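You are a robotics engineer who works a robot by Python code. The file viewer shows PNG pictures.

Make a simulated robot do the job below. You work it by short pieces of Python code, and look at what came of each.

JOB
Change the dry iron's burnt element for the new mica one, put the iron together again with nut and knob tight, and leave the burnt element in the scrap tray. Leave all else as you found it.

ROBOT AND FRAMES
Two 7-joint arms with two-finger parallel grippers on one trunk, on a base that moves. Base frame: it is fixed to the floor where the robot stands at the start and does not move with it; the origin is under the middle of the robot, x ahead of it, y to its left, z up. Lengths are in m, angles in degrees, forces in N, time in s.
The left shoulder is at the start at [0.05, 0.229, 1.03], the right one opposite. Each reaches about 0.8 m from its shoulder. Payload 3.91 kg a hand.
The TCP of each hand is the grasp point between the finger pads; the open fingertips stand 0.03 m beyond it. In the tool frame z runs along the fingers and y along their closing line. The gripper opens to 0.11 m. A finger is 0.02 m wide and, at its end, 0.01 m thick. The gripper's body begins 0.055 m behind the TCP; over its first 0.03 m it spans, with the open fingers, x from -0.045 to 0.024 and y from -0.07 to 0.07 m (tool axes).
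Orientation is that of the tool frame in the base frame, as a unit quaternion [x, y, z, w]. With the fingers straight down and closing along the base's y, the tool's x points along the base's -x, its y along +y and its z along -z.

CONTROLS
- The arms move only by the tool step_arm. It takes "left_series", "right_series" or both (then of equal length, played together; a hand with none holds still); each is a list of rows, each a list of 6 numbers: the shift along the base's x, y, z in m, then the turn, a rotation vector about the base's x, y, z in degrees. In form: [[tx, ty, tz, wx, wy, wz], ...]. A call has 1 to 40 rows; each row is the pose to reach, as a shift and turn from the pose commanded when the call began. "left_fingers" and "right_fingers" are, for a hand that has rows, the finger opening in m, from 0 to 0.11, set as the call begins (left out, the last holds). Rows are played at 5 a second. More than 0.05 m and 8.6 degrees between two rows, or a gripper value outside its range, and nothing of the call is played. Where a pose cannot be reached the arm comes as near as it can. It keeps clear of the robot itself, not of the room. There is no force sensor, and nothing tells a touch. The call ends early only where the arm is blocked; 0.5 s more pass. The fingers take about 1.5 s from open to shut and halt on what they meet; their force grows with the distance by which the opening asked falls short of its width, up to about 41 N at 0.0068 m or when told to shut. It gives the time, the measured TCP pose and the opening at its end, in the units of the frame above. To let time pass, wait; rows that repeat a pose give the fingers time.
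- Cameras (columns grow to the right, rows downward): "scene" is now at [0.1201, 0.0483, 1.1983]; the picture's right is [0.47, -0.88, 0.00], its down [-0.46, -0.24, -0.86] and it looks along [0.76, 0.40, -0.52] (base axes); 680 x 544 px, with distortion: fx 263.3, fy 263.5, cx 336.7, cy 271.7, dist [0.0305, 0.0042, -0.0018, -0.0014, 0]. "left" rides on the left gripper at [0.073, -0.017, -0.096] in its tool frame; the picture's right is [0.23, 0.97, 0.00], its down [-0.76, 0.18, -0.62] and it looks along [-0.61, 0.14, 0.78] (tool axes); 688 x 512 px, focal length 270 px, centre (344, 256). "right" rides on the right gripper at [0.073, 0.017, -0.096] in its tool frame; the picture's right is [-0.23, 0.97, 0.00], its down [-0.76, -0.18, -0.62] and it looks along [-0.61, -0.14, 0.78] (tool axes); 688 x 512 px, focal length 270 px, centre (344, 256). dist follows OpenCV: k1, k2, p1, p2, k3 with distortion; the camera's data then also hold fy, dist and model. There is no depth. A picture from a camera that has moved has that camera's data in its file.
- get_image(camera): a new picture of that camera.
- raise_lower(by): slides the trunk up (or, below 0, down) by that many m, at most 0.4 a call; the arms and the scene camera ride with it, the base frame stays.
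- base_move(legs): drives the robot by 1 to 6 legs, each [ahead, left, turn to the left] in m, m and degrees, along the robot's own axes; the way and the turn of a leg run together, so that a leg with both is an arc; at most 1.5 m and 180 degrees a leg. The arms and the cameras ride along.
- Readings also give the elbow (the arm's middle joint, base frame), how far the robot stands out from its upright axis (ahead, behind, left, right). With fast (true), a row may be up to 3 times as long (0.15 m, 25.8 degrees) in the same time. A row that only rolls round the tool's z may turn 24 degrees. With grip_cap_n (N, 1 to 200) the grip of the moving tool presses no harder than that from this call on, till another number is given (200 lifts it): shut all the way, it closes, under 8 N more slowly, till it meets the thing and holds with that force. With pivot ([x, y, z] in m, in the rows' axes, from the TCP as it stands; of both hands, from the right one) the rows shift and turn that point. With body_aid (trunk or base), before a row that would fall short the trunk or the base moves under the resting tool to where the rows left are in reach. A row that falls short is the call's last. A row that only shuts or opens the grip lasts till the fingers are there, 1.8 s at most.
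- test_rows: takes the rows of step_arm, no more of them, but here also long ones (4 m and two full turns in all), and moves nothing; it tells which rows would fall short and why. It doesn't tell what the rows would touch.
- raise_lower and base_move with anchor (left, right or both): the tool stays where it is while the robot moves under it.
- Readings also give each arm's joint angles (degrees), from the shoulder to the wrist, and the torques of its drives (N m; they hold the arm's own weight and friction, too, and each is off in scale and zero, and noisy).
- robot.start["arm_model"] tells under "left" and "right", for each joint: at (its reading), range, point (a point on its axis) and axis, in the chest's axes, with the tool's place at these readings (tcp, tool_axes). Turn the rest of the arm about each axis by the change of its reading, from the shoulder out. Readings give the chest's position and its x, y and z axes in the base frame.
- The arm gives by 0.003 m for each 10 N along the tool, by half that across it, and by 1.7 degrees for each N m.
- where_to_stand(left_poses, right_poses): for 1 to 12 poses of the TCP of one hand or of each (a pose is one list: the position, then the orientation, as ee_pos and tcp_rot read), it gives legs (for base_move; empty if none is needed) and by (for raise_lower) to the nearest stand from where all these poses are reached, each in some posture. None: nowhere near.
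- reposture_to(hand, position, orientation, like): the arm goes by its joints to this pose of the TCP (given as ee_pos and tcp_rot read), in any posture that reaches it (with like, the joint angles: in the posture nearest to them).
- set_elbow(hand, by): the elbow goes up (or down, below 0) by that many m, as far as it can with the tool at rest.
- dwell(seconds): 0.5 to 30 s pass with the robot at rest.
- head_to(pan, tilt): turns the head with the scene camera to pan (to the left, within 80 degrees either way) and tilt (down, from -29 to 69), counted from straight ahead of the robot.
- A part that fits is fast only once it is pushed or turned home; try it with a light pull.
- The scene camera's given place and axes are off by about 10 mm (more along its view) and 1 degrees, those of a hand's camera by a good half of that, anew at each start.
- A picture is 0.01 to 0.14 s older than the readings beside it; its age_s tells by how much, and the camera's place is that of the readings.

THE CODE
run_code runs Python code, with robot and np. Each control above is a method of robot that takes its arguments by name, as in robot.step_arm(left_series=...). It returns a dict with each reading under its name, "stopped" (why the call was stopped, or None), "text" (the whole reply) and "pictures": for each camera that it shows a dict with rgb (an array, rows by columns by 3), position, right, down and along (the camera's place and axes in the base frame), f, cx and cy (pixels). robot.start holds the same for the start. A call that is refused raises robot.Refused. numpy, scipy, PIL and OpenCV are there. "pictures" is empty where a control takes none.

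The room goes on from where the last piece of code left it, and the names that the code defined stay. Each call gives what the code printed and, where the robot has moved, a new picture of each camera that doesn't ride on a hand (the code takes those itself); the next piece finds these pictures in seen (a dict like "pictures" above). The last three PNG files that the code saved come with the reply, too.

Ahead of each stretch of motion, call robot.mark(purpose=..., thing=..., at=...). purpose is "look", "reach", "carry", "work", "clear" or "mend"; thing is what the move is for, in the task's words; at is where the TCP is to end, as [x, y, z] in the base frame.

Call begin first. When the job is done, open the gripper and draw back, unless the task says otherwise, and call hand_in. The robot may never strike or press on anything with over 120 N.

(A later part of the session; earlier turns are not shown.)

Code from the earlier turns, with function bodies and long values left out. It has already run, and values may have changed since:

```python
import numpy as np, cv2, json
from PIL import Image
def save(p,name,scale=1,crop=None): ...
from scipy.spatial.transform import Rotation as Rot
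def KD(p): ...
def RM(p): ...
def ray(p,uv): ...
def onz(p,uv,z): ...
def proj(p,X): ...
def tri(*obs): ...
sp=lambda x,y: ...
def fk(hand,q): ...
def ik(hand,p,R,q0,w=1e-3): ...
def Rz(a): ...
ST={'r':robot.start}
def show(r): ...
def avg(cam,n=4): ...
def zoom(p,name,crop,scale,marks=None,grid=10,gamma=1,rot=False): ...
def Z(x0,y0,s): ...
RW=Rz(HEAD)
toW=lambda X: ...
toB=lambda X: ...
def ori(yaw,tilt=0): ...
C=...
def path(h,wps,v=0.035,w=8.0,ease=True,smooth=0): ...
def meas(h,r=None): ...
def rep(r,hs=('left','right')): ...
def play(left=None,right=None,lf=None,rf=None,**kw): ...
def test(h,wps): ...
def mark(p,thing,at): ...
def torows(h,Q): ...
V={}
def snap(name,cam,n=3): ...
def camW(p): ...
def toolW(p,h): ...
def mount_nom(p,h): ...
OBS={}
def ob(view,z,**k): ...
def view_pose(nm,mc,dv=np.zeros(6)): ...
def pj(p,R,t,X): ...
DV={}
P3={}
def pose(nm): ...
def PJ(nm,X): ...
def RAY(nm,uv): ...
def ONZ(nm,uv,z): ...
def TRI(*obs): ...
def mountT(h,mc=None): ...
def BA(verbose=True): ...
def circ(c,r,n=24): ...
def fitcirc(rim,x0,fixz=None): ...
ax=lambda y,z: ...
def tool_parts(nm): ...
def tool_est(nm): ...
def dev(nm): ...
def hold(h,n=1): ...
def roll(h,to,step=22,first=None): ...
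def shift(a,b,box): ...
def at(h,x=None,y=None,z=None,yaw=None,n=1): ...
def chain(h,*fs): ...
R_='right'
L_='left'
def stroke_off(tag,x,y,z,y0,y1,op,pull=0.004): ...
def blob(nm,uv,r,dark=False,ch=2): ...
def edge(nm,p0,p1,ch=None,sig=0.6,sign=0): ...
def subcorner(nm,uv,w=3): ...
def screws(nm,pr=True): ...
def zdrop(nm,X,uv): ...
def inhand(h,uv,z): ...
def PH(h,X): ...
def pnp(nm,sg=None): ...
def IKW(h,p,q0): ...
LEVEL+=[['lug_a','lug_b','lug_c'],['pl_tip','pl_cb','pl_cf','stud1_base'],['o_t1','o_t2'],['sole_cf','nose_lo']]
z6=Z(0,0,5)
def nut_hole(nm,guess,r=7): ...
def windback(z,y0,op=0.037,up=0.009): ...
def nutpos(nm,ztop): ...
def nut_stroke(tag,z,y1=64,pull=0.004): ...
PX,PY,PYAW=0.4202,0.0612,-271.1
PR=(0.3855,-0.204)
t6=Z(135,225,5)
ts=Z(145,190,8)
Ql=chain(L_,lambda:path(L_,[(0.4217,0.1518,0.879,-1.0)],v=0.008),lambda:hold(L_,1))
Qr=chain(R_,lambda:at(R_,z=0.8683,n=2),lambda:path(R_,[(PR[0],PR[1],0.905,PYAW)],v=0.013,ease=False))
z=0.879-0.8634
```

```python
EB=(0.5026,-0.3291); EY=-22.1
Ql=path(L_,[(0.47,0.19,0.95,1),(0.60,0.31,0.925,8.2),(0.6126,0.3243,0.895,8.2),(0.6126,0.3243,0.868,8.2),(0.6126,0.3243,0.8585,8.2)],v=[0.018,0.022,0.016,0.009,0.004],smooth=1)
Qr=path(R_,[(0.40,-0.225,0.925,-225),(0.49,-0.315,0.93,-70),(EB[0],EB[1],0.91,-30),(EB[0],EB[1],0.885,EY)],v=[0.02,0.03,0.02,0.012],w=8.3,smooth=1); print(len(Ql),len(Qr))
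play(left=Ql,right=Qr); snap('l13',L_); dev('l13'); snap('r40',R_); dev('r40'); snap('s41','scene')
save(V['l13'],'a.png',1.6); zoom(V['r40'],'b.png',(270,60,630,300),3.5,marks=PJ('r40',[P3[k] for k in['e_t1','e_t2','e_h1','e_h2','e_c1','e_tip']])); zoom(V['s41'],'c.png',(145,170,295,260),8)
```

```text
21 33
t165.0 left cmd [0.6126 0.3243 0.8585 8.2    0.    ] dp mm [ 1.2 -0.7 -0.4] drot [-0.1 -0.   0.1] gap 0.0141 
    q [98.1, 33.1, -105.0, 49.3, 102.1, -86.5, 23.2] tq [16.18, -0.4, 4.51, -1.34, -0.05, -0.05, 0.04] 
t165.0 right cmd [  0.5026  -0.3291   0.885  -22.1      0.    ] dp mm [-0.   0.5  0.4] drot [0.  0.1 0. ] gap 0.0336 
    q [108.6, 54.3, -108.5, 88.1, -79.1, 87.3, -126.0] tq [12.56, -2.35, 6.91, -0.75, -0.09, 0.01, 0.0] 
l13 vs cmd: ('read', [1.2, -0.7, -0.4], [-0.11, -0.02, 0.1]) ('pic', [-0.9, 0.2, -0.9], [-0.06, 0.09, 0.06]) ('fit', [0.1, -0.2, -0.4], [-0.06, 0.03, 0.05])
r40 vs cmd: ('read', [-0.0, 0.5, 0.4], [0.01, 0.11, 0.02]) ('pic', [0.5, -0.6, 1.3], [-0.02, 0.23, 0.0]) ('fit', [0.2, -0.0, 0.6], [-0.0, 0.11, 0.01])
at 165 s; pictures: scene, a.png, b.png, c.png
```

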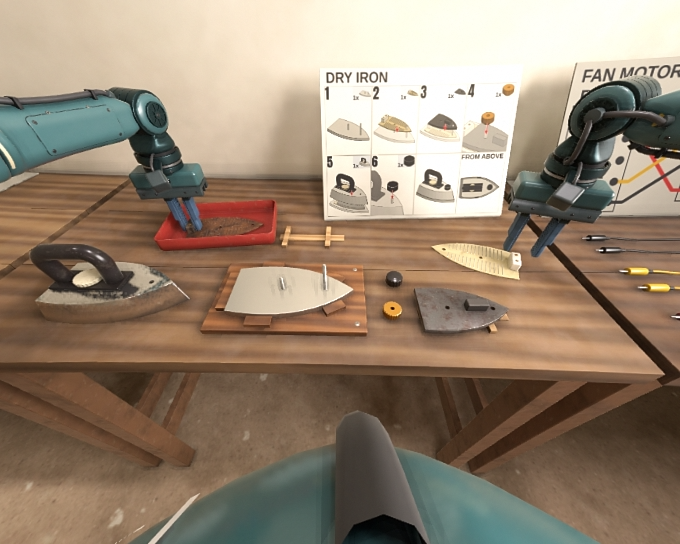

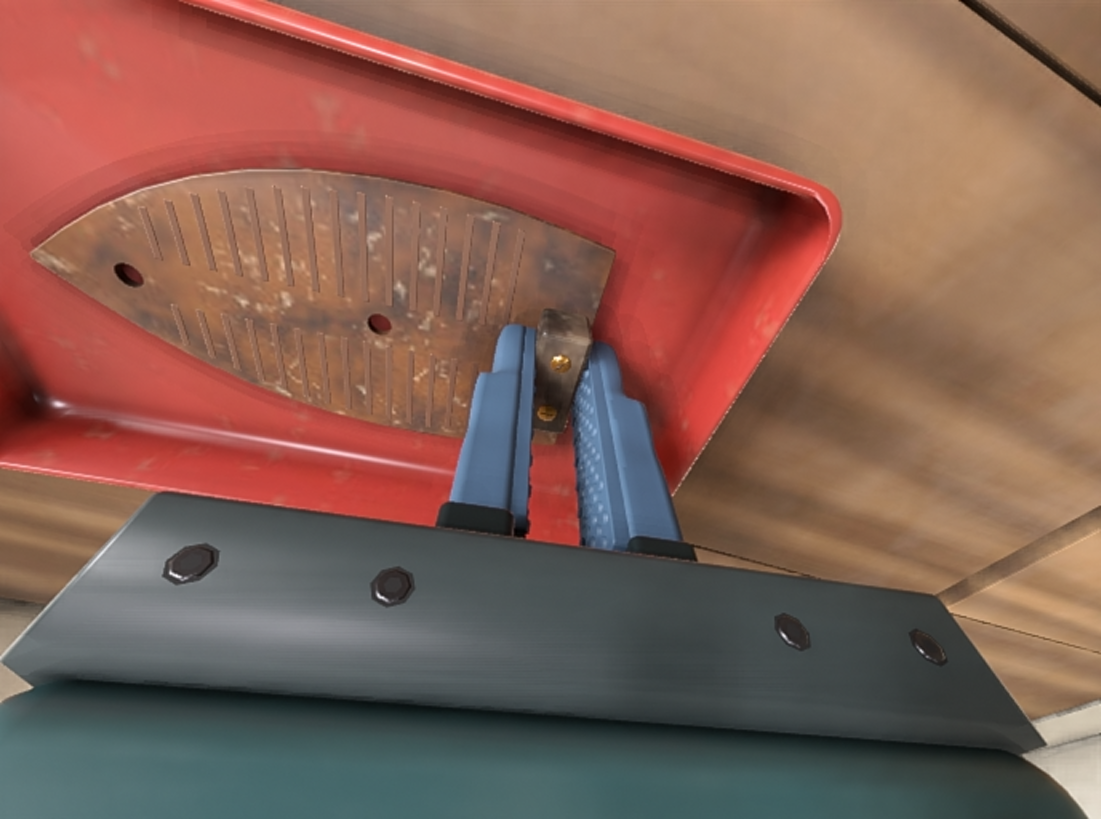

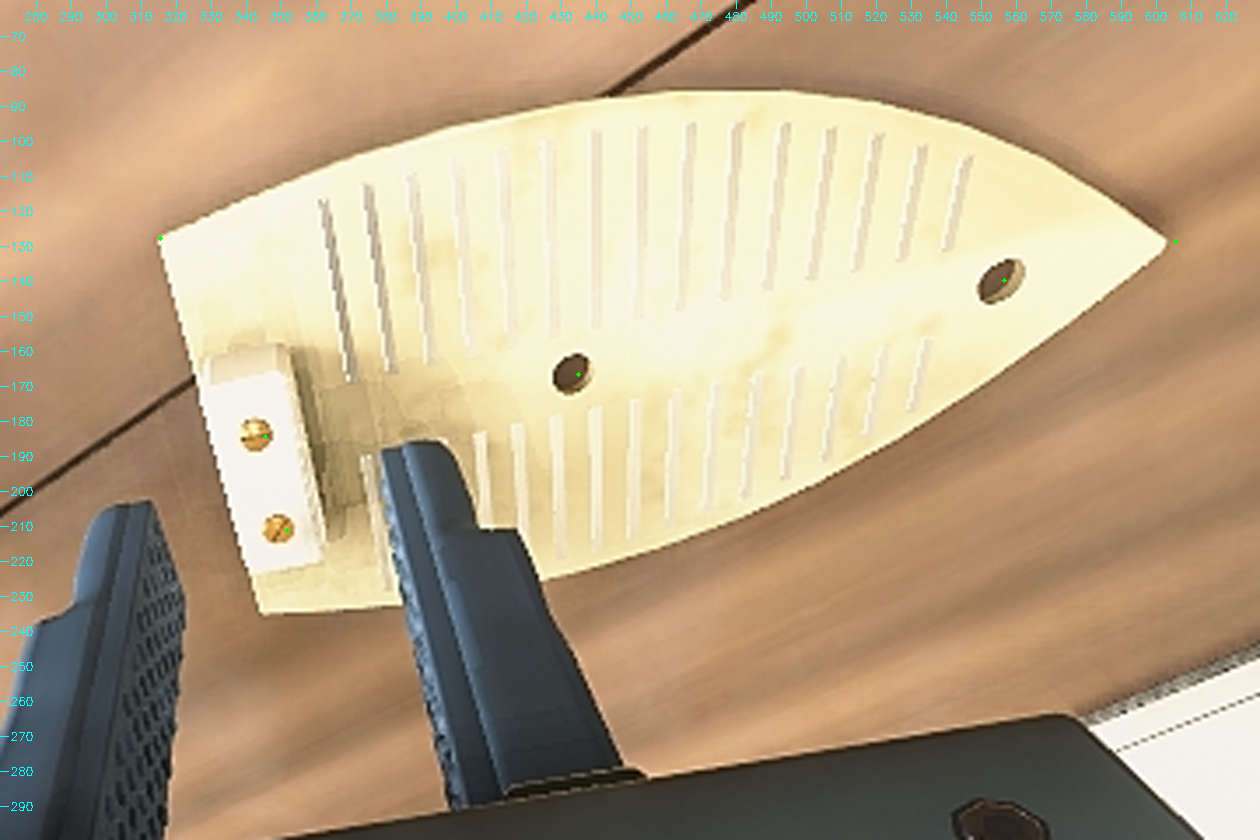

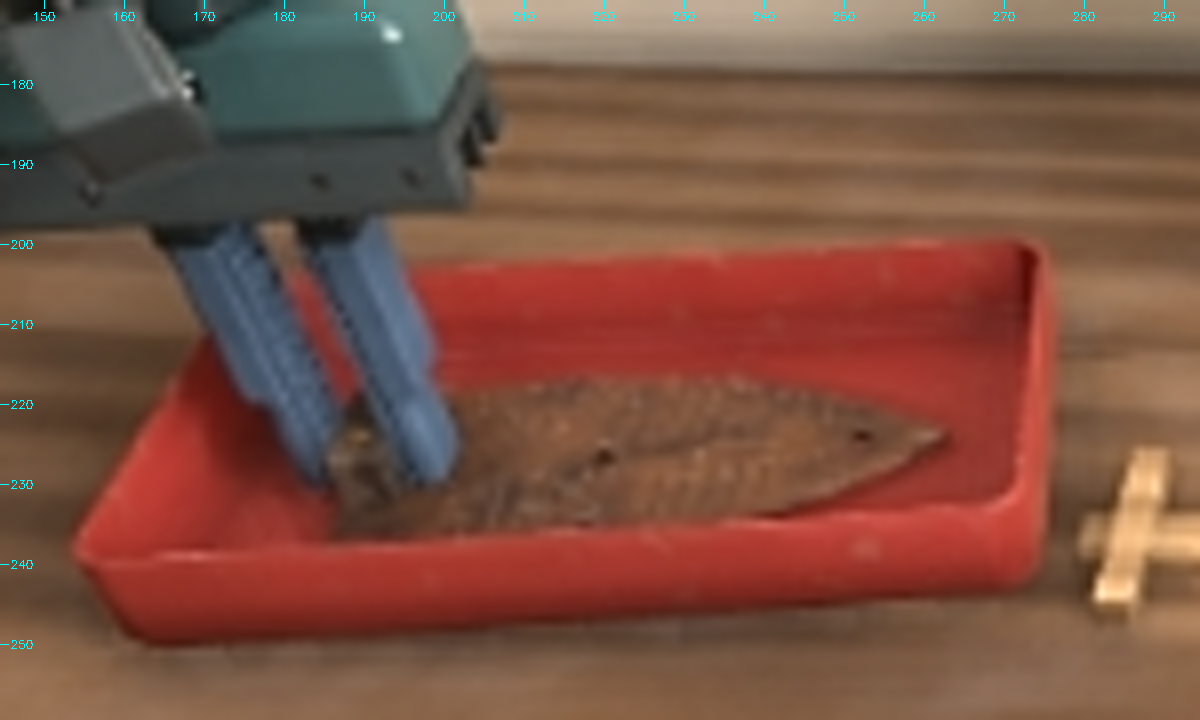

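```python
z40=Z(270,60,3.5)
ob('r40',z40,e_t1=(255,435),e_t2=(278,529),e_h2=(572,373.5),e_h1=(1001.5,281),e_c1=(160,237),e_c2=(261,614))
ob('r0',Z(200,150,4),e_c2=(607,379))
LEVEL+=[['e_c1','e_c2'],['e_t1','e_t2']]
BA(['e_h1','e_h2','e_t1','e_t2','e_c1','e_c2'])
d=P3['e_h1']-P3['e_h2'];print(np.linalg.norm(d),np.degrees(np.arctan2(d[1],d[0])),(P3['e_t1']+P3['e_t2'])/2);dev('r40')
```

```text
cost 155.62893462011954 n 846 finger [0.0096 0.0298 0.0009]
scene [-6.3  2.2  6.7] [ 0.97 -0.06 -0.03] +- [1.1 1.5 1. ] [0.15 0.13 0.1 ]
left [-2.  -2.8  5.8] [0.34 0.29 0.13] +- [0.4 0.8 0.9] [0.13 0.11 0.09]
right [-3.9  4.4 -3.7] [-0.18  0.47  0.14] +- [0.2 0.7 0.9] [0.07 0.06 0.06]
S1 rms 0.31 dv [-0.1 -0.2  0.2] [ 0.07 -0.02 -0.01] [('nose_hi', [0.1, -1.1])]
S2 rms 0.28 dv [0.1 0.1 0.2] [-0.03  0.    0.  ] []
l1 rms 0.25 dv [ 0.3 -0.3 -0.2] [-0.05 -0.04 -0.04] []
l6 rms 0.16 dv [0.4 0.3 0.1] [ 0.02 -0.06  0.11] []
l7 rms 0.17 dv [-0.1 -0.1 -0.1] [ 0.    0.03 -0.  ] []
l9 rms 0.28 dv [ 0.1 -0.1  0.2] [ 0.01 -0.01 -0.04] []
r0 rms 0.15 dv [ 0.1 -0.1  0.1] [ 0.   -0.03 -0.03] []
r1 rms 0.14 dv [-0.   0.5  0.1] [ 0.04 -0.02 -0.1 ] []
r10 rms 0.19 dv [-0.6  0.3 -0.1] [ 0.03  0.07 -0.07] []
r13 rms 0.09 dv [-0.  -0.1 -0.1] [-0.    0.01 -0.01] []
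r14 rms 0.24 dv [-0.1  0.2 -0.2] [0.03 0.02 0.03] []
r15 rms 0.15 dv [-0.  -0.2 -0.1] [-0.08 -0.01 -0.08] []
r16 rms 0.08 dv [-0.3 -0.2 -0.1] [-0.01  0.    0.05] []
r17 rms 0.27 dv [-0.2  0.1  0.3] [ 0.12 -0.03  0.22] []
r2 rms 0.26 dv [-0.4 -0.1 -0.3] [-0.07  0.08 -0.02] [('knob_top', [1.1, -0.0])]
r21 rms 0.4 dv [ 0.4 -0.3  0.3] [ 0.04 -0.06  0.04] [('brd_fl', [1.6, 0.7])]
r22 rms 0.23 dv [-0.4 -0.  -0.4] [-0.01  0.01  0.03] []
r3 rms 0.21 dv [0.3 0.  0.7] [-0.06  0.   -0.03] []
r34 rms 0.39 dv [-0.2  0.2 -0.4] [-0.    0.03 -0.05] []
r4 rms 0.25 dv [-0.3  0.1 -0.3] [0.01 0.02 0.06] []
r40 rms 0.18 dv [ 0.2  0.3 -0.1] [-0.    0.01  0.03] []
r5 rms 0.21 dv [-0.3 -0.3  0.1] [-0.03  0.03  0.04] []
r6 rms 0.2 dv [0.2 0.3 0.1] [ 0.02 -0.01 -0.03] []
r7 rms 0.39 dv [ 0.  -0.5  0.4] [ 0.03  0.03 -0.11] []
r9 rms 0.27 dv [0.9 0.1 0.2] [-0.   -0.11  0.06] []
s17 rms 0.32 dv [-0.1  0.2 -0.2] [ 0.01 -0.01  0.02] []
s21 rms 0.32 dv [ 0.1  0.1 -0.3] [-0.03  0.01  0.02] [('pl_cb', [1.2, -0.0])]
s33 rms 0.28 dv [ 0.1 -0.2 -0.1] [ 0.    0.01 -0.01] []
e_h1 [ 0.5495 -0.2132  0.8225] [0.5 0.4 1.3]
e_h2 [ 0.523  -0.2783  0.8224] [0.5 0.4 1.3]
e_c1 [ 0.4634 -0.3241  0.8224] [0.4 0.4 1.3]
e_t1 [ 0.4936 -0.3262  0.8402] [0.5 0.4 1.4]
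e_t2 [ 0.5102 -0.333   0.8402] [0.6 0.5 1.4]
e_c2 [ 0.5331 -0.3526  0.8224] [0.6 0.5 1.4]
0.07025357234982062 67.7910328724903 [ 0.5019 -0.3296  0.8402]
r40 vs cmd: ('read', [-0.0, 0.5, 0.4], [0.01, 0.11, 0.02]) ('pic', [0.5, -0.6, 1.3], [-0.02, 0.23, 0.0]) ('fit', [0.4, 0.3, 0.5], [-0.01, 0.12, 0.03])
at 165 s; pictures: none, as the robot has not moved
```

```python
EB=(0.5017,-0.3298); EY=-22.2
mark('reach','new mica element',(EB[0],EB[1],0.8555))
Ql=chain(L_,lambda:hold(L_,2),lambda:path(L_,[(0.6126,0.3243,0.90,8.2)],v=0.011,ease=False))
Qr=chain(R_,lambda:path(R_,[(EB[0],EB[1],0.8555,EY)],v=0.008),lambda:hold(R_,1))
play(left=Ql,right=Qr,lf=0.034,rf=0.032); snap('r41',R_); dev('r41')
def brass(nm,g,r=8):
    im=V[nm]['rgb'].astype(np.float32); x0,y0=int(g[0])-r,int(g[1])-r
    P=cv2.resize(im[y0:y0+2*r+1,x0:x0+2*r+1],None,fx=4,fy=4,interpolation=cv2.INTER_LINEAR); s=(P[...,0]-P[...,2])/(P[...,0]+10)
    bg=np.percentile(s,25); m=(s>(bg+np.percentile(s,90))/2).astype(np.uint8); m=cv2.morphologyEx(m,cv2.MORPH_CLOSE,np.ones((7,7)))
    cs,_=cv2.findContours(m,cv2.RETR_EXTERNAL,cv2.CHAIN_APPROX_NONE); M=cv2.moments(cv2.convexHull(max(cs,key=cv2.contourArea)))
    return np.array([x0+(M['m10']/M['m00']+.5)/4-.5,y0+(M['m01']/M['m00']+.5)/4-.5])
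pts=[]
for k in('e_t1','e_t2'):
    u=brass('r41',PJ('r41',P3[k])); pts.append(u); print(k,u,inhand(R_,u,0.8555-0.8402))
zoom(V['r41'],'a.png',(270,60,688,300),3,marks=np.vstack([pts,PJ('r41',[P3[k] for k in['e_h1','e_h2','e_c1','e_c2']])]))
```

```text
t166.5 left cmd [0.6126 0.3243 0.9    8.2    0.    ] dp mm [-1.6  1.4  0.6] drot [-0.1 -0.   0.1] gap 0.0342 
    q [101.5, 32.8, -103.3, 48.1, 101.9, -91.3, 22.6] tq [16.16, -1.17, 4.69, -1.51, 0.0, -0.05, -0.07] 
t166.5 right cmd [  0.5017  -0.3298   0.8555 -22.2      0.    ] dp mm [-0.6  0.3  1.7] drot [0.  0.1 0.1] gap 0.0316 
    q [105.5, 54.8, -109.2, 88.8, -80.9, 83.9, -125.8] tq [12.55, -1.93, 6.84, -0.76, -0.03, 0.06, -0.04] 
r41 vs cmd: ('read', [-0.6, 0.3, 1.7], [0.01, 0.11, 0.12]) ('pic', [1.1, 0.5, 0.5], [-0.02, 0.1, 0.08]) ('fit', [0.2, 0.3, 0.7], [-0.0, 0.07, 0.07])
e_t1 [346.6421 208.5119] [0.0097 0.0007 0.0153]
e_t2 [353.766  237.7467] [-0.0081  0.0006  0.0153]
at 166 s; pictures: scene, a.png
```

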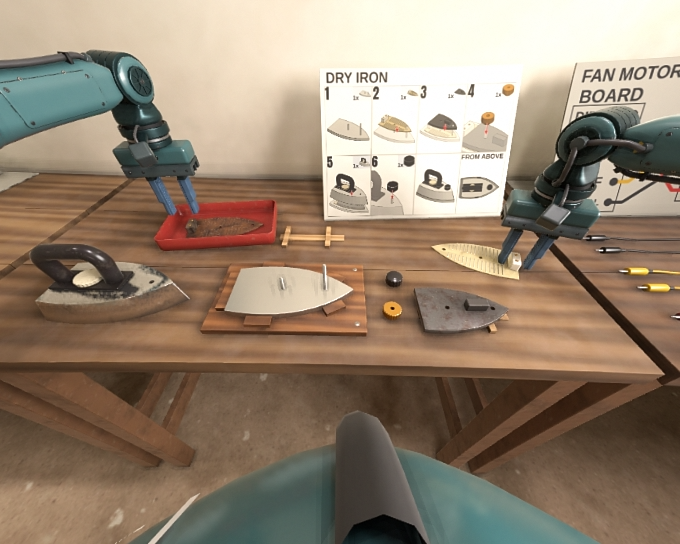

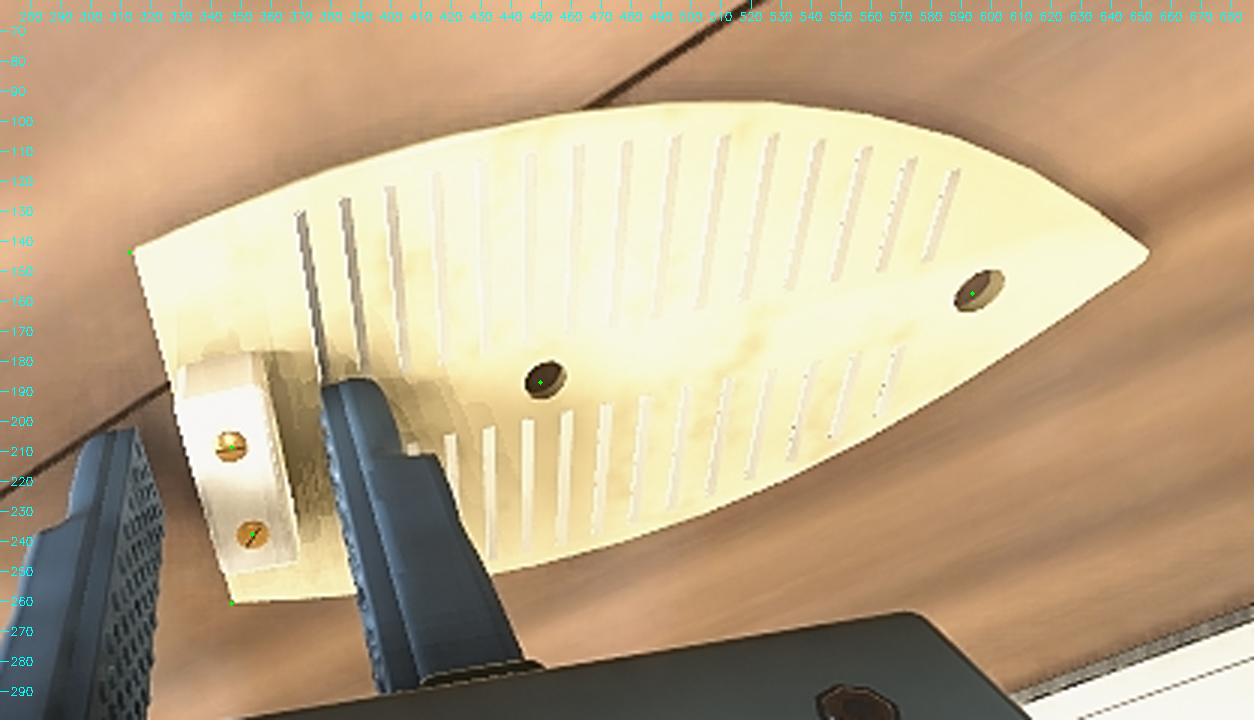

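```python
play(right=hold(R_,1),rf=0.0,grip_cap_n=28); snap('r42',R_); dev('r42')
mark('carry','new mica element',(0.422,0.152,0.879))
Qr=path(R_,[(EB[0],EB[1],0.875,EY),(0.495,-0.31,0.92,-28),(0.45,-0.08,0.955,-95),(0.44,0.11,0.955,-150),(0.435,0.145,0.953,-163)],v=[0.008,0.02,0.032,0.032,0.02],smooth=1)
Ql=path(L_,[(0.58,0.335,0.96,20),(0.48,0.365,1.0,65),(0.42,0.375,0.995,89.1)],v=0.018,smooth=1); print(len(Qr),len(Ql))
play(right=Qr,left=Ql,lf=0.042); snap('r43',R_); dev('r43'); snap('s43','scene'); snap('l14',L_)
zoom(V['r42'],'a.png',(270,60,688,300),3); zoom(V['r43'],'b.png',(220,0,688,300),3,marks=PJ('r43',[P3[k] for k in['stud1','stud2','sole_cf','sole_cb','cr_b1','cr_b2','ch_b1','ch_b2','ch_f1','ch_f2','cr_f1','cr_f2','nose_lo','scr_f','scr_b','brd_bl','brd_fl','brd_br']]))
```

```text
t167.4 right cmd [  0.5017  -0.3298   0.8555 -22.2      0.    ] dp mm [-0.6  0.8  1.8] drot [0.  0.1 0.1] gap 0.0143 
    q [105.5, 54.7, -109.1, 88.8, -80.9, 83.9, -125.7] tq [11.98, -1.88, 6.82, -1.01, -0.11, 0.06, -0.08] 
r42 vs cmd: ('read', [-0.6, 0.8, 1.8], [0.01, 0.11, 0.12]) ('pic', [1.2, 1.0, 0.6], [-0.03, 0.09, 0.06]) ('fit', [0.2, 0.6, 0.8], [-0.0, 0.07, 0.06])
23 15
t172.4 left cmd [ 0.42   0.375  0.995 89.1    0.   ] dp mm [0.5 0.2 0.5] drot [ 0.   0.  -0.1] gap 0.0423 
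    q [126.5, 67.3, -107.1, 98.4, 106.2, -104.7, 120.1] tq [9.08, -5.01, 5.53, -1.49, -0.03, 0.04, -0.02] 
t172.4 right cmd [   0.435    0.145    0.953 -163.       0.   ] dp mm [-0.1  2.5  0.5] drot [ 0.   0.  -0.1] gap 0.0143 
    q [120.1, -16.4, -110.3, 59.0, -50.1, 82.9, 50.5] tq [12.46, 4.48, 4.84, -3.43, -0.12, -0.05, -0.07] 
r43 vs cmd: ('read', [-0.1, 2.5, 0.5], [0.0, 0.0, -0.1]) ('pic', [-1.0, 1.2, 1.1], [0.06, 0.03, -0.09]) ('fit', [-0.4, 1.2, 0.5], [0.02, 0.01, -0.06])
at 172 s; pictures: scene, a.png, b.png
```

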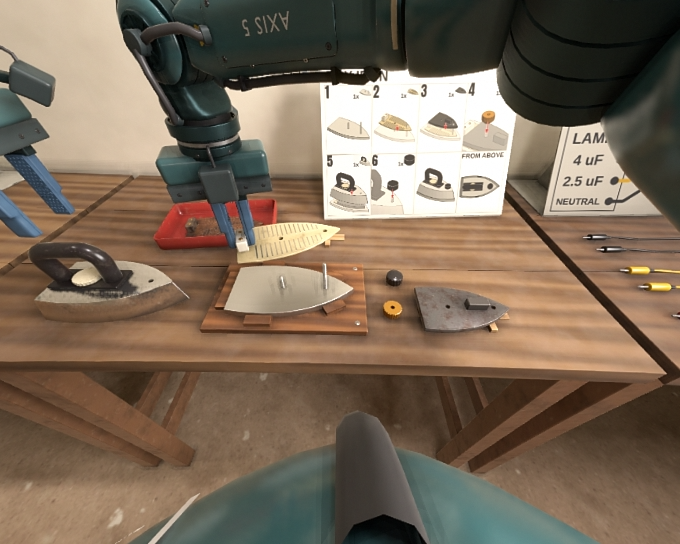

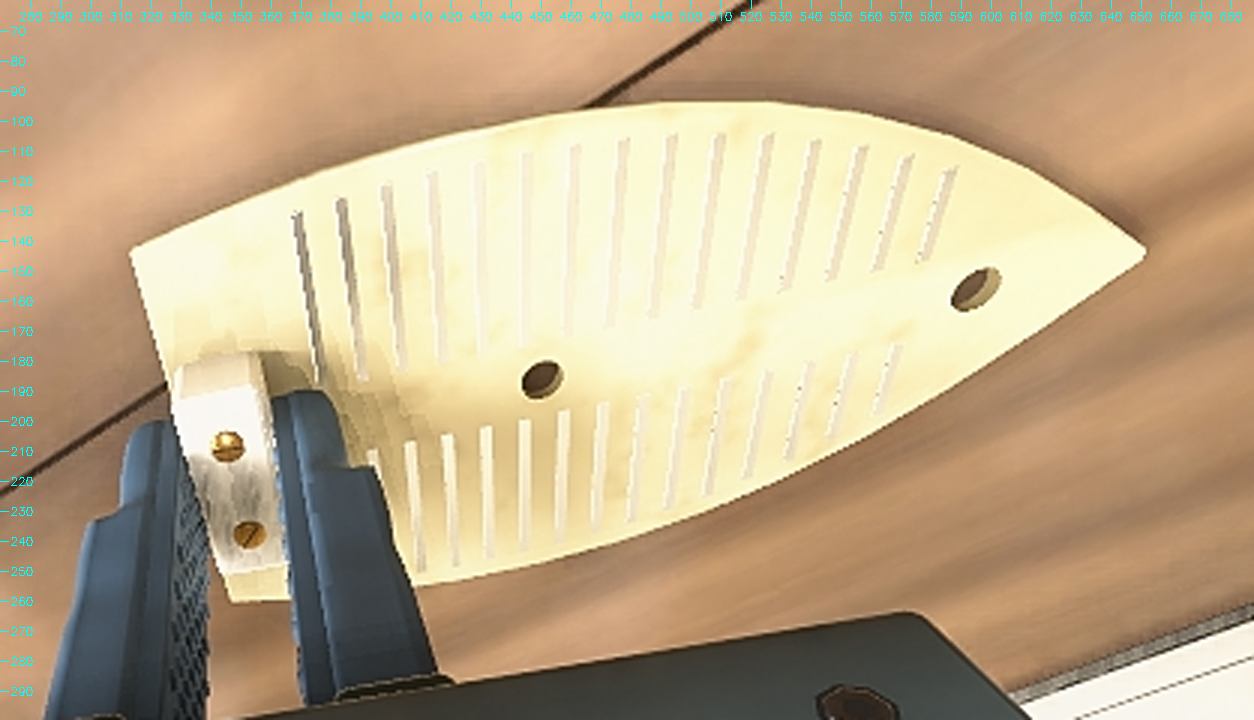

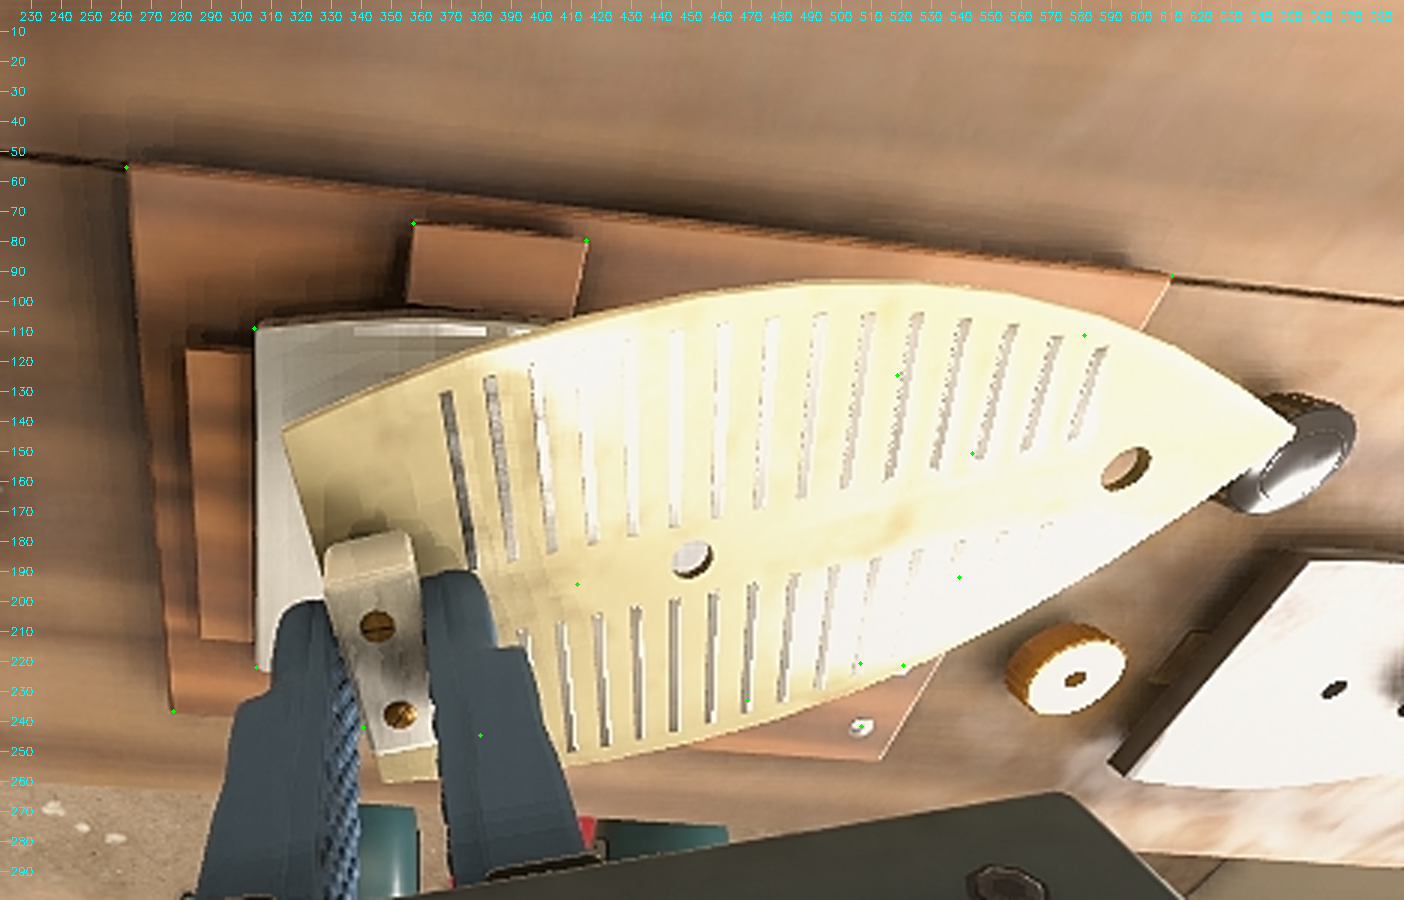

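```python
def holefit(nm,g,r,show=None):
    im=V[nm]['rgb'].astype(np.float32); x0,y0=int(round(g[0]))-r,int(round(g[1]))-r
    P=cv2.resize(im[y0:y0+2*r+1,x0:x0+2*r+1],None,fx=6,fy=6,interpolation=cv2.INTER_CUBIC)
    bg=np.median(np.concatenate([P[0],P[-1],P[:,0],P[:,-1]]),0); s=np.linalg.norm(P-bg,axis=2)
    m=(s>0.33*np.percentile(s,95)).astype(np.uint8); m=cv2.morphologyEx(m,cv2.MORPH_CLOSE,np.ones((5,5)))
    cs,_=cv2.findContours(m,cv2.RETR_EXTERNAL,cv2.CHAIN_APPROX_NONE); c=cv2.convexHull(max(cs,key=cv2.contourArea)); M=cv2.moments(c)
    return np.array([x0+(M['m10']/M['m00']+.5)/6-.5,y0+(M['m01']/M['m00']+.5)/6-.5]),(c[:,0]+.5)/6-.5+[x0,y0]
for nm in('r40','r41','r42','r43'):
    g=[(556,140),(433,166)] if nm=='r40' else [(595.5,156),(451,186)]
    print(nm,holefit(nm,g[0],12)[0],holefit(nm,g[1],10)[0])
z41=Z(270,60,3); z43=Z(220,0,3)
ob('r41',z41,e_c1=(132,250),e_c2=(233,602)); ob('r41',None,e_h1=holefit('r41',(595.5,156),12)[0],e_h2=holefit('r41',(451,186),10)[0],e_t1=pts[0],e_t2=pts[1])
screws('r43'); OBS.pop(('r43','scr_b'),None)
zoom(V['r43'],'a.png',(250,40,440,130),7,marks=PJ('r43',[P3[k] for k in['sole_cb','cr_b1','cr_b2','brd_bl']]))
zoom(V['s43'],'b.png',(225,210,375,335),8,marks=PJ('s43',[P3[k] for k in['stud1','stud2','scr_f','scr_b','nose_lo','sole_cf','sole_cb']]))
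```

```text
r40 [555.4886 139.941 ] [432.9398 166.4654]
r41 [595.9007 156.5152] [451.2657 186.3258]
r42 [594.8577 156.1073] [450.1913 186.234 ]
r43 [595.0359 155.926 ] [451.5152 187.7865]
r43 scr_f [506.7 242.4] [-0.2  0.7] old [0. 0.]
r43 scr_b [583.5 112.3] [2.4 1. ] old [0. 0.]
at 172 s; pictures: a.png, b.png
```

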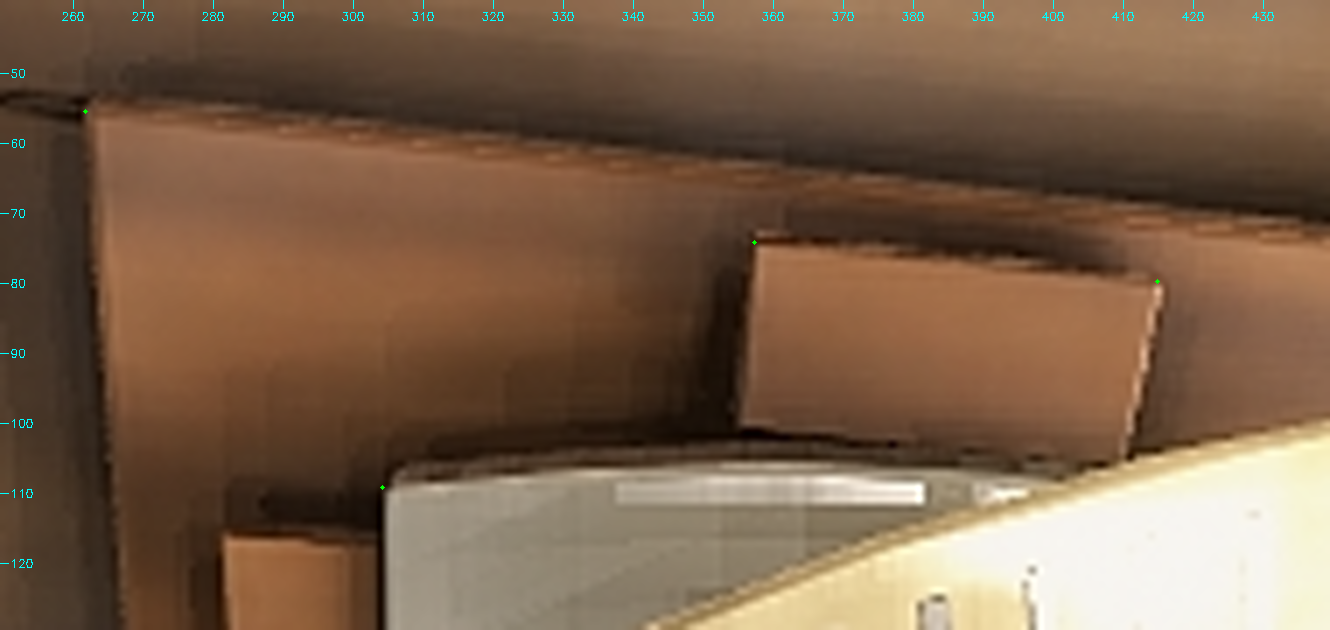

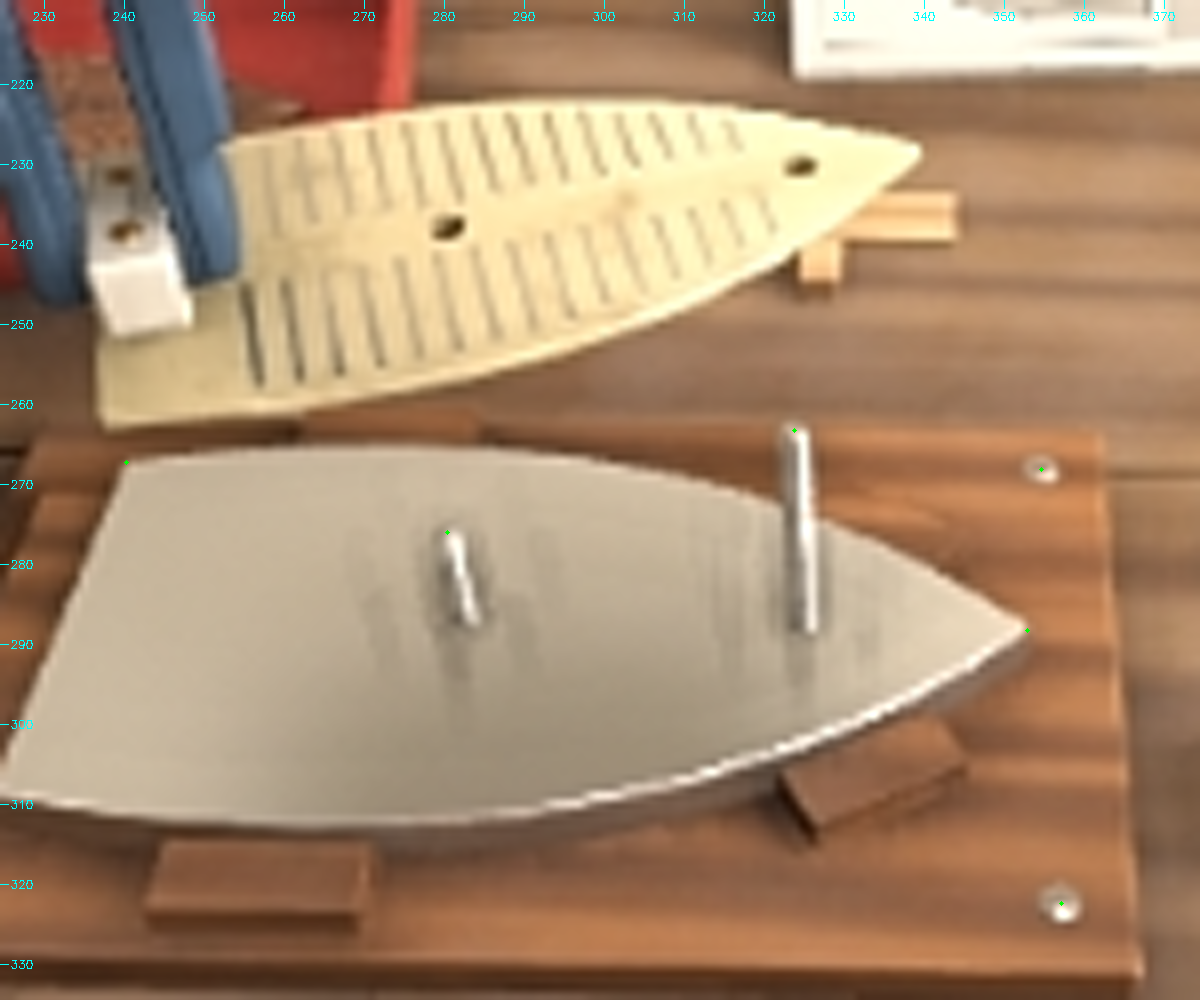

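```python
za=Z(250,40,7); zb=Z(225,210,8)
ob('r43',za,brd_bl=(89,110),cr_b2=(754,242),cr_b1=(1162,284),sole_cb=(385,487),hc_b=(223,535))
ob('r43',z43,brd_br=(1172,277),brd_fr=(879,760),brd_fl=(171,713),hc_f=(200,638))
ob('l7',z6,hc_b=(966,852))
ob('s43',zb,scr_b=(1042,469),scr_f=(1061,904),nose_lo=(1030,627),sole_cb=(125,462),ch_f1=(967,767),ch_f2=(815,829),cr_f1=(360,911),cr_f2=(146,910),brd_fr=(1143,957))
# the holes of the held element as points of this instant
ob('r43',None,hh1=(595.0,156.0),hh2=(450.2,186.2)); ob('s43',zb,hh1=(801,166),hh2=(450,227))
import io,contextlib
def BAq(v):
    f=io.StringIO()
    with contextlib.redirect_stdout(f): BA(v)
    print('\n'.join(l for l in f.getvalue().splitlines() if ' rms ' not in l or "('" in l))
BAq(['stud1','stud2','hh1','hh2','e_h1','e_h2'])
def handpose(nm):
    R,t=tool_est(nm);dv=DV.get(nm,np.zeros(6));return Rot.from_rotvec(dv[3:]).as_matrix()@R,t+dv[:3]
R,t=handpose('r43'); print('in hand (tri)',R.T@(P3['hh1']-t),R.T@(P3['hh2']-t)); dev('r43')
R,t=handpose('r41'); zz1=(R.T@(P3['e_h1']-t))[2]; zz2=(R.T@(P3['e_h2']-t))[2]
H1=inhand(R_,(595.0,156.0),zz1);H2=inhand(R_,(450.2,186.2),zz2);print('in hand (table)',H1,H2,np.linalg.norm(H1-H2)); dev('r41')
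```

```text
cost 169.3306479406522 n 924 finger [0.0096 0.0298 0.0009]
scene [-6.4  2.3  6.9] [ 0.98 -0.06 -0.03] +- [1.  1.4 1. ] [0.15 0.12 0.09]
left [-2.  -2.8  5.8] [0.35 0.3  0.14] +- [0.4 0.8 0.9] [0.13 0.11 0.09]
right [-3.9  4.4 -3.6] [-0.17  0.48  0.13] +- [0.2 0.7 0.9] [0.06 0.06 0.05]
S1 rms 0.3 dv [ 0.1 -0.2  0.2] [ 0.06 -0.02 -0.  ] [('nose_hi', [0.1, -1.1])]
r2 rms 0.27 dv [-0.4 -0.1 -0.4] [-0.07  0.08 -0.04] [('knob_top', [1.1, -0.0])]
r21 rms 0.4 dv [ 0.4 -0.4  0.3] [ 0.06 -0.05  0.03] [('brd_fl', [1.5, 0.8])]
s21 rms 0.31 dv [ 0.1  0.  -0.2] [-0.03  0.01  0.02] [('pl_cb', [1.2, -0.0])]
s43 rms 0.37 dv [-0.1  0.3 -0.1] [ 0.    0.01 -0.02] [('brd_fr', [-0.2, 1.4])]
e_h1 [ 0.5493 -0.213   0.8226] [0.4 0.3 1.2]
e_h2 [ 0.5228 -0.278   0.8226] [0.4 0.3 1.3]
stud1 [0.4198 0.0263 0.8971] [0.2 0.2 1.2]
stud2 [0.4211 0.0962 0.8686] [0.2 0.3 1.2]
hh1 [0.472  0.0264 0.9202] [0.3 0.5 1.3]
hh2 [0.4515 0.0934 0.9203] [0.4 0.4 1.3]
in hand (tri) [0.0006 0.1255 0.0331] [0.0006 0.0555 0.0331]
r43 vs cmd: ('read', [-0.1, 2.5, 0.5], [0.0, 0.0, -0.1]) ('pic', [-1.0, 1.2, 1.1], [0.06, 0.03, -0.09]) ('fit', [-0.3, 1.2, 0.4], [0.01, -0.02, 0.01])
in hand (table) [0.0005 0.1258 0.0334] [0.0004 0.0556 0.0336] 0.07018219532951897
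r41 vs cmd: ('read', [-0.6, 0.3, 1.7], [0.01, 0.11, 0.12]) ('pic', [1.1, 0.5, 0.5], [-0.02, 0.1, 0.08]) ('fit', [0.2, -0.2, 0.7], [-0.03, 0.08, 0.06])
at 172 s; pictures: none, as the robot has not moved
```

```python
H1=np.array([0.00055,0.1256,0.0332]);H2=np.array([0.0005,0.0555,0.0333])
EX,EYY,EYAW=0.4216,0.1517,-181.07
Q=chain(R_,lambda:path(R_,[(EX,EYY,0.946,EYAW),(EX,EYY,0.937,EYAW)],v=[0.008,0.005],w=5),lambda:hold(R_,2))
play(right=Q); snap('r44',R_); dev('r44'); snap('s44','scene')
LM2=['stud1','stud2','sole_cf','sole_cb','cr_b1','cr_b2','ch_b1','ch_b2','ch_f1','ch_f2','cr_f1','cr_f2','nose_lo','scr_f','scr_b','brd_bl','brd_fl','brd_br','brd_fr','hc_b','hc_f']
zoom(V['r44'],'a.png',(220,0,688,300),3,marks=PJ('r44',[P3[k] for k in LM2]))
zoom(V['s44'],'b.png',(260,235,360,300),12,marks=PJ('s44',[P3[k] for k in['stud1','stud2','scr_b','nose_lo']]))
zoom(V['r44'],'c.png',(575,136,615,176),20,marks=PJ('r44',[P3['stud1']]))
```

```text
t174.3 right cmd [   0.4216    0.1517    0.937  -181.07      0.    ] dp mm [-0.4  0.8 -0.1] drot [-0.1 -0.   0.3] gap 0.0143 
    q [121.2, -17.2, -112.8, 62.6, -48.0, 79.1, 70.1] tq [12.4, 4.33, 4.89, -3.85, -0.1, 0.1, -0.09] 
r44 vs cmd: ('read', [-0.4, 0.8, -0.1], [-0.11, -0.01, 0.31]) ('pic', [-0.4, -0.1, -0.2], [-0.21, -0.0, 0.14]) ('fit', [-0.3, 0.2, -0.1], [-0.11, -0.0, 0.15])
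at 174 s; pictures: scene, a.png, b.png, c.png
```

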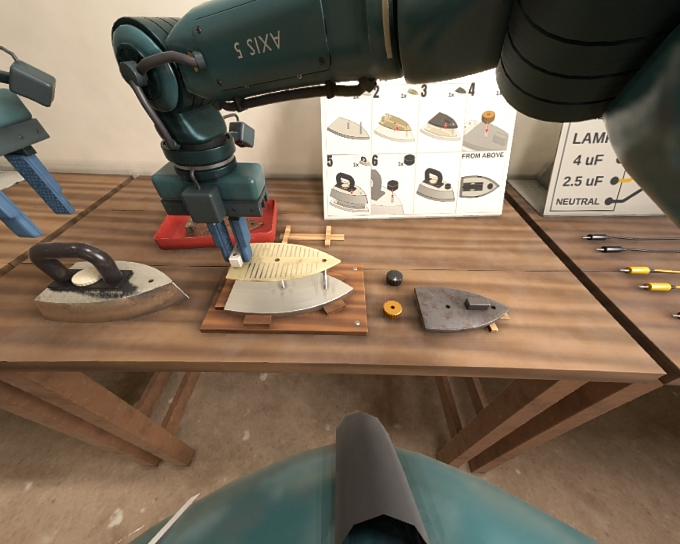

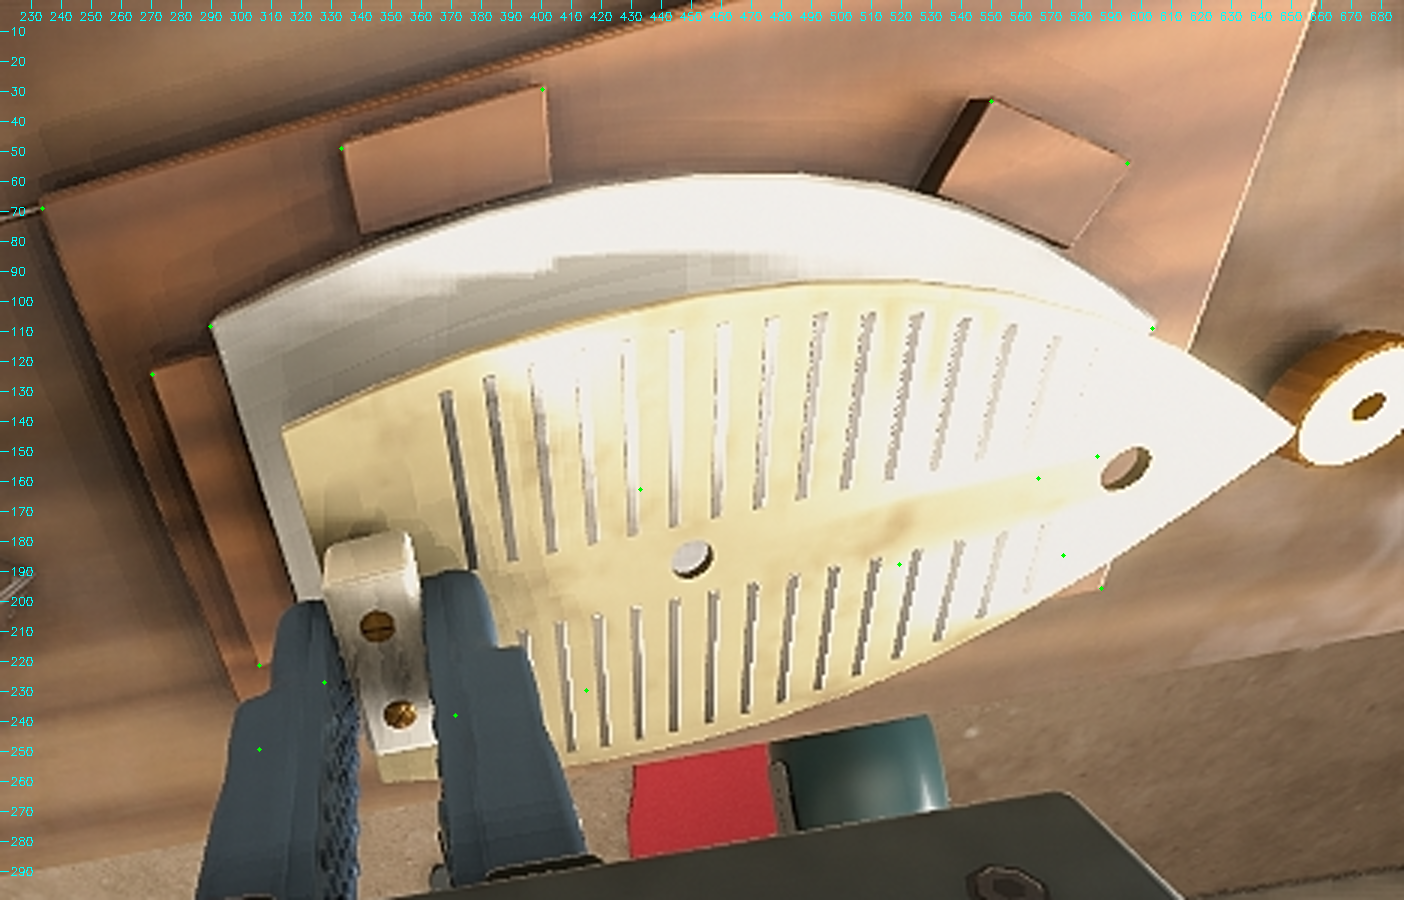

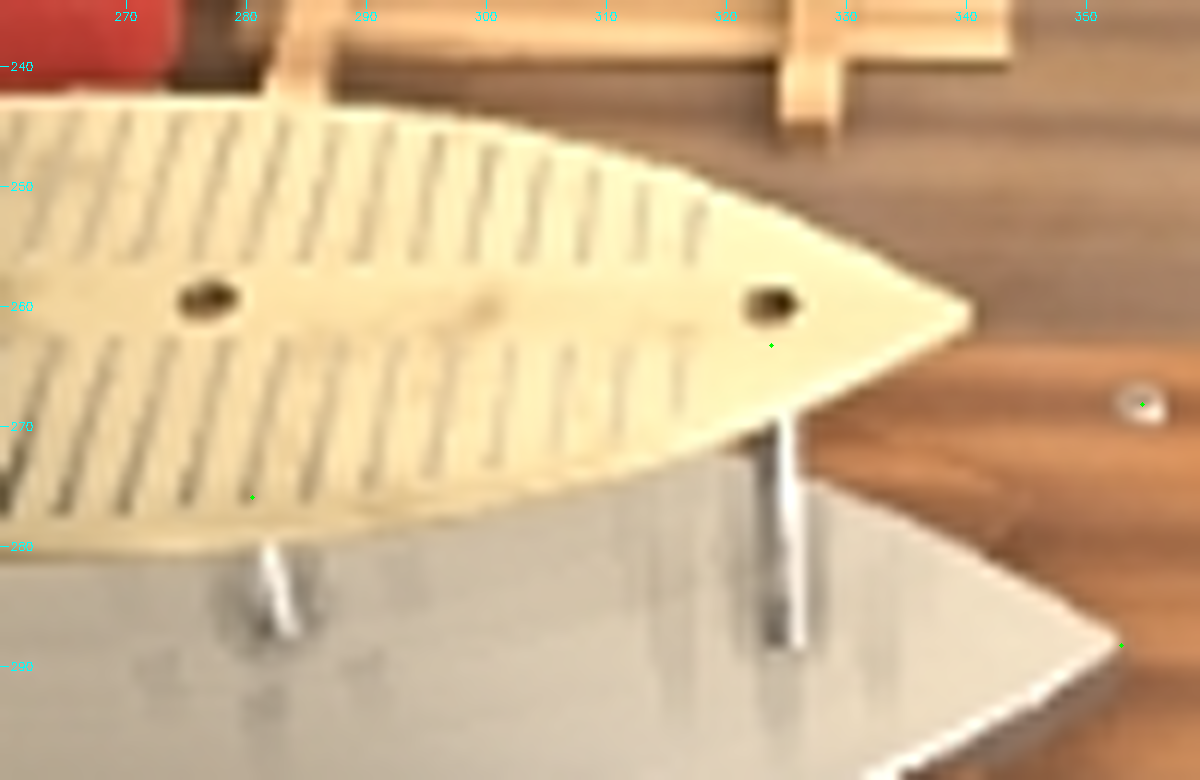

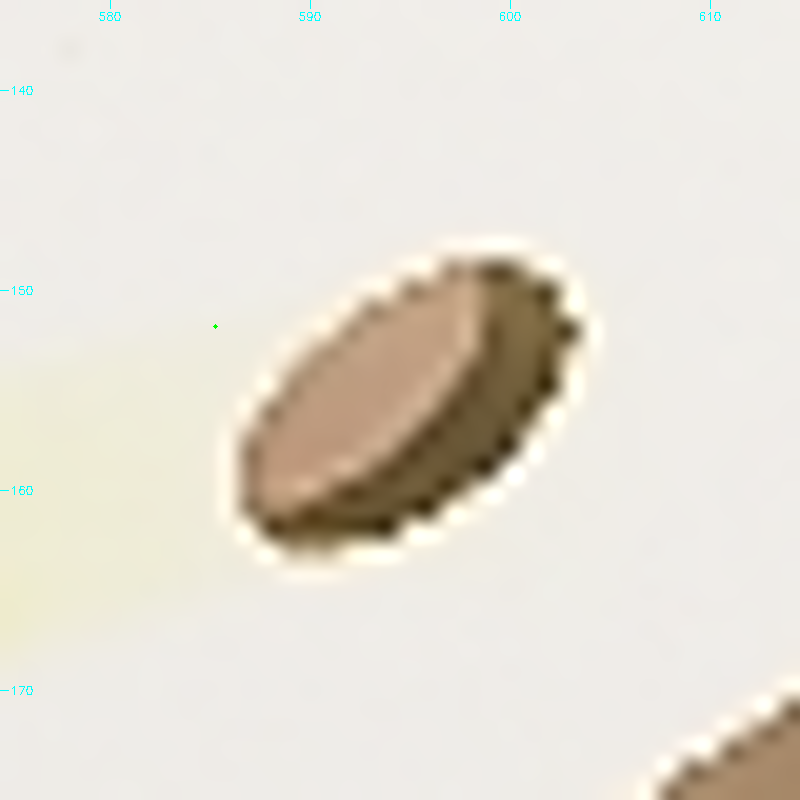

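```python
def tiles(nm,keys,name='a.png',r=9,s=16,cols=4):
    T=[];global TL;TL={}
    im=np.pad(V[nm]['rgb'],((20,20),(20,20),(0,0)))
    for i,k in enumerate(keys):
        u=PJ(nm,P3[k]);x0,y0=int(round(u[0]))-r,int(round(u[1]))-r
        P=im[y0+20:y0+2*r+21,x0+20:x0+2*r+21].astype(float); lo,hi=np.percentile(P,1),np.percentile(P,99)
        P=cv2.resize(np.clip((P-lo)/(hi-lo)*235+10,0,255).astype(np.uint8),None,fx=s,fy=s,interpolation=cv2.INTER_CUBIC)
        cv2.circle(P,(int((u[0]-x0+.5)*s),int((u[1]-y0+.5)*s)),2,(0,255,0),-1); cv2.putText(P,k,(4,14),0,0.5,(0,255,255),1); T.append(P)
        W=(2*r+1)*s; TL[k]=(nm,x0,y0,(i%cols)*W,(i//cols)*W,s)
    while len(T)%cols: T.append(np.zeros_like(T[0]))
    Image.fromarray(np.vstack([np.hstack(T[i:i+cols]) for i in range(0,len(T),cols)])).save(name)
def pick(**k):
    for n,(X,Y) in k.items():
        nm,x0,y0,ox,oy,s=TL[n]; OBS[(nm,n)]=np.array([x0+(X-ox+.5)/s-.5,y0+(Y-oy+.5)/s-.5])
tiles('r44',['sole_cb','cr_b1','cr_b2','ch_b1','ch_b2','nose_lo','hc_b','brd_fr'])
```

```text
at 174 s; pictures: a.png
```

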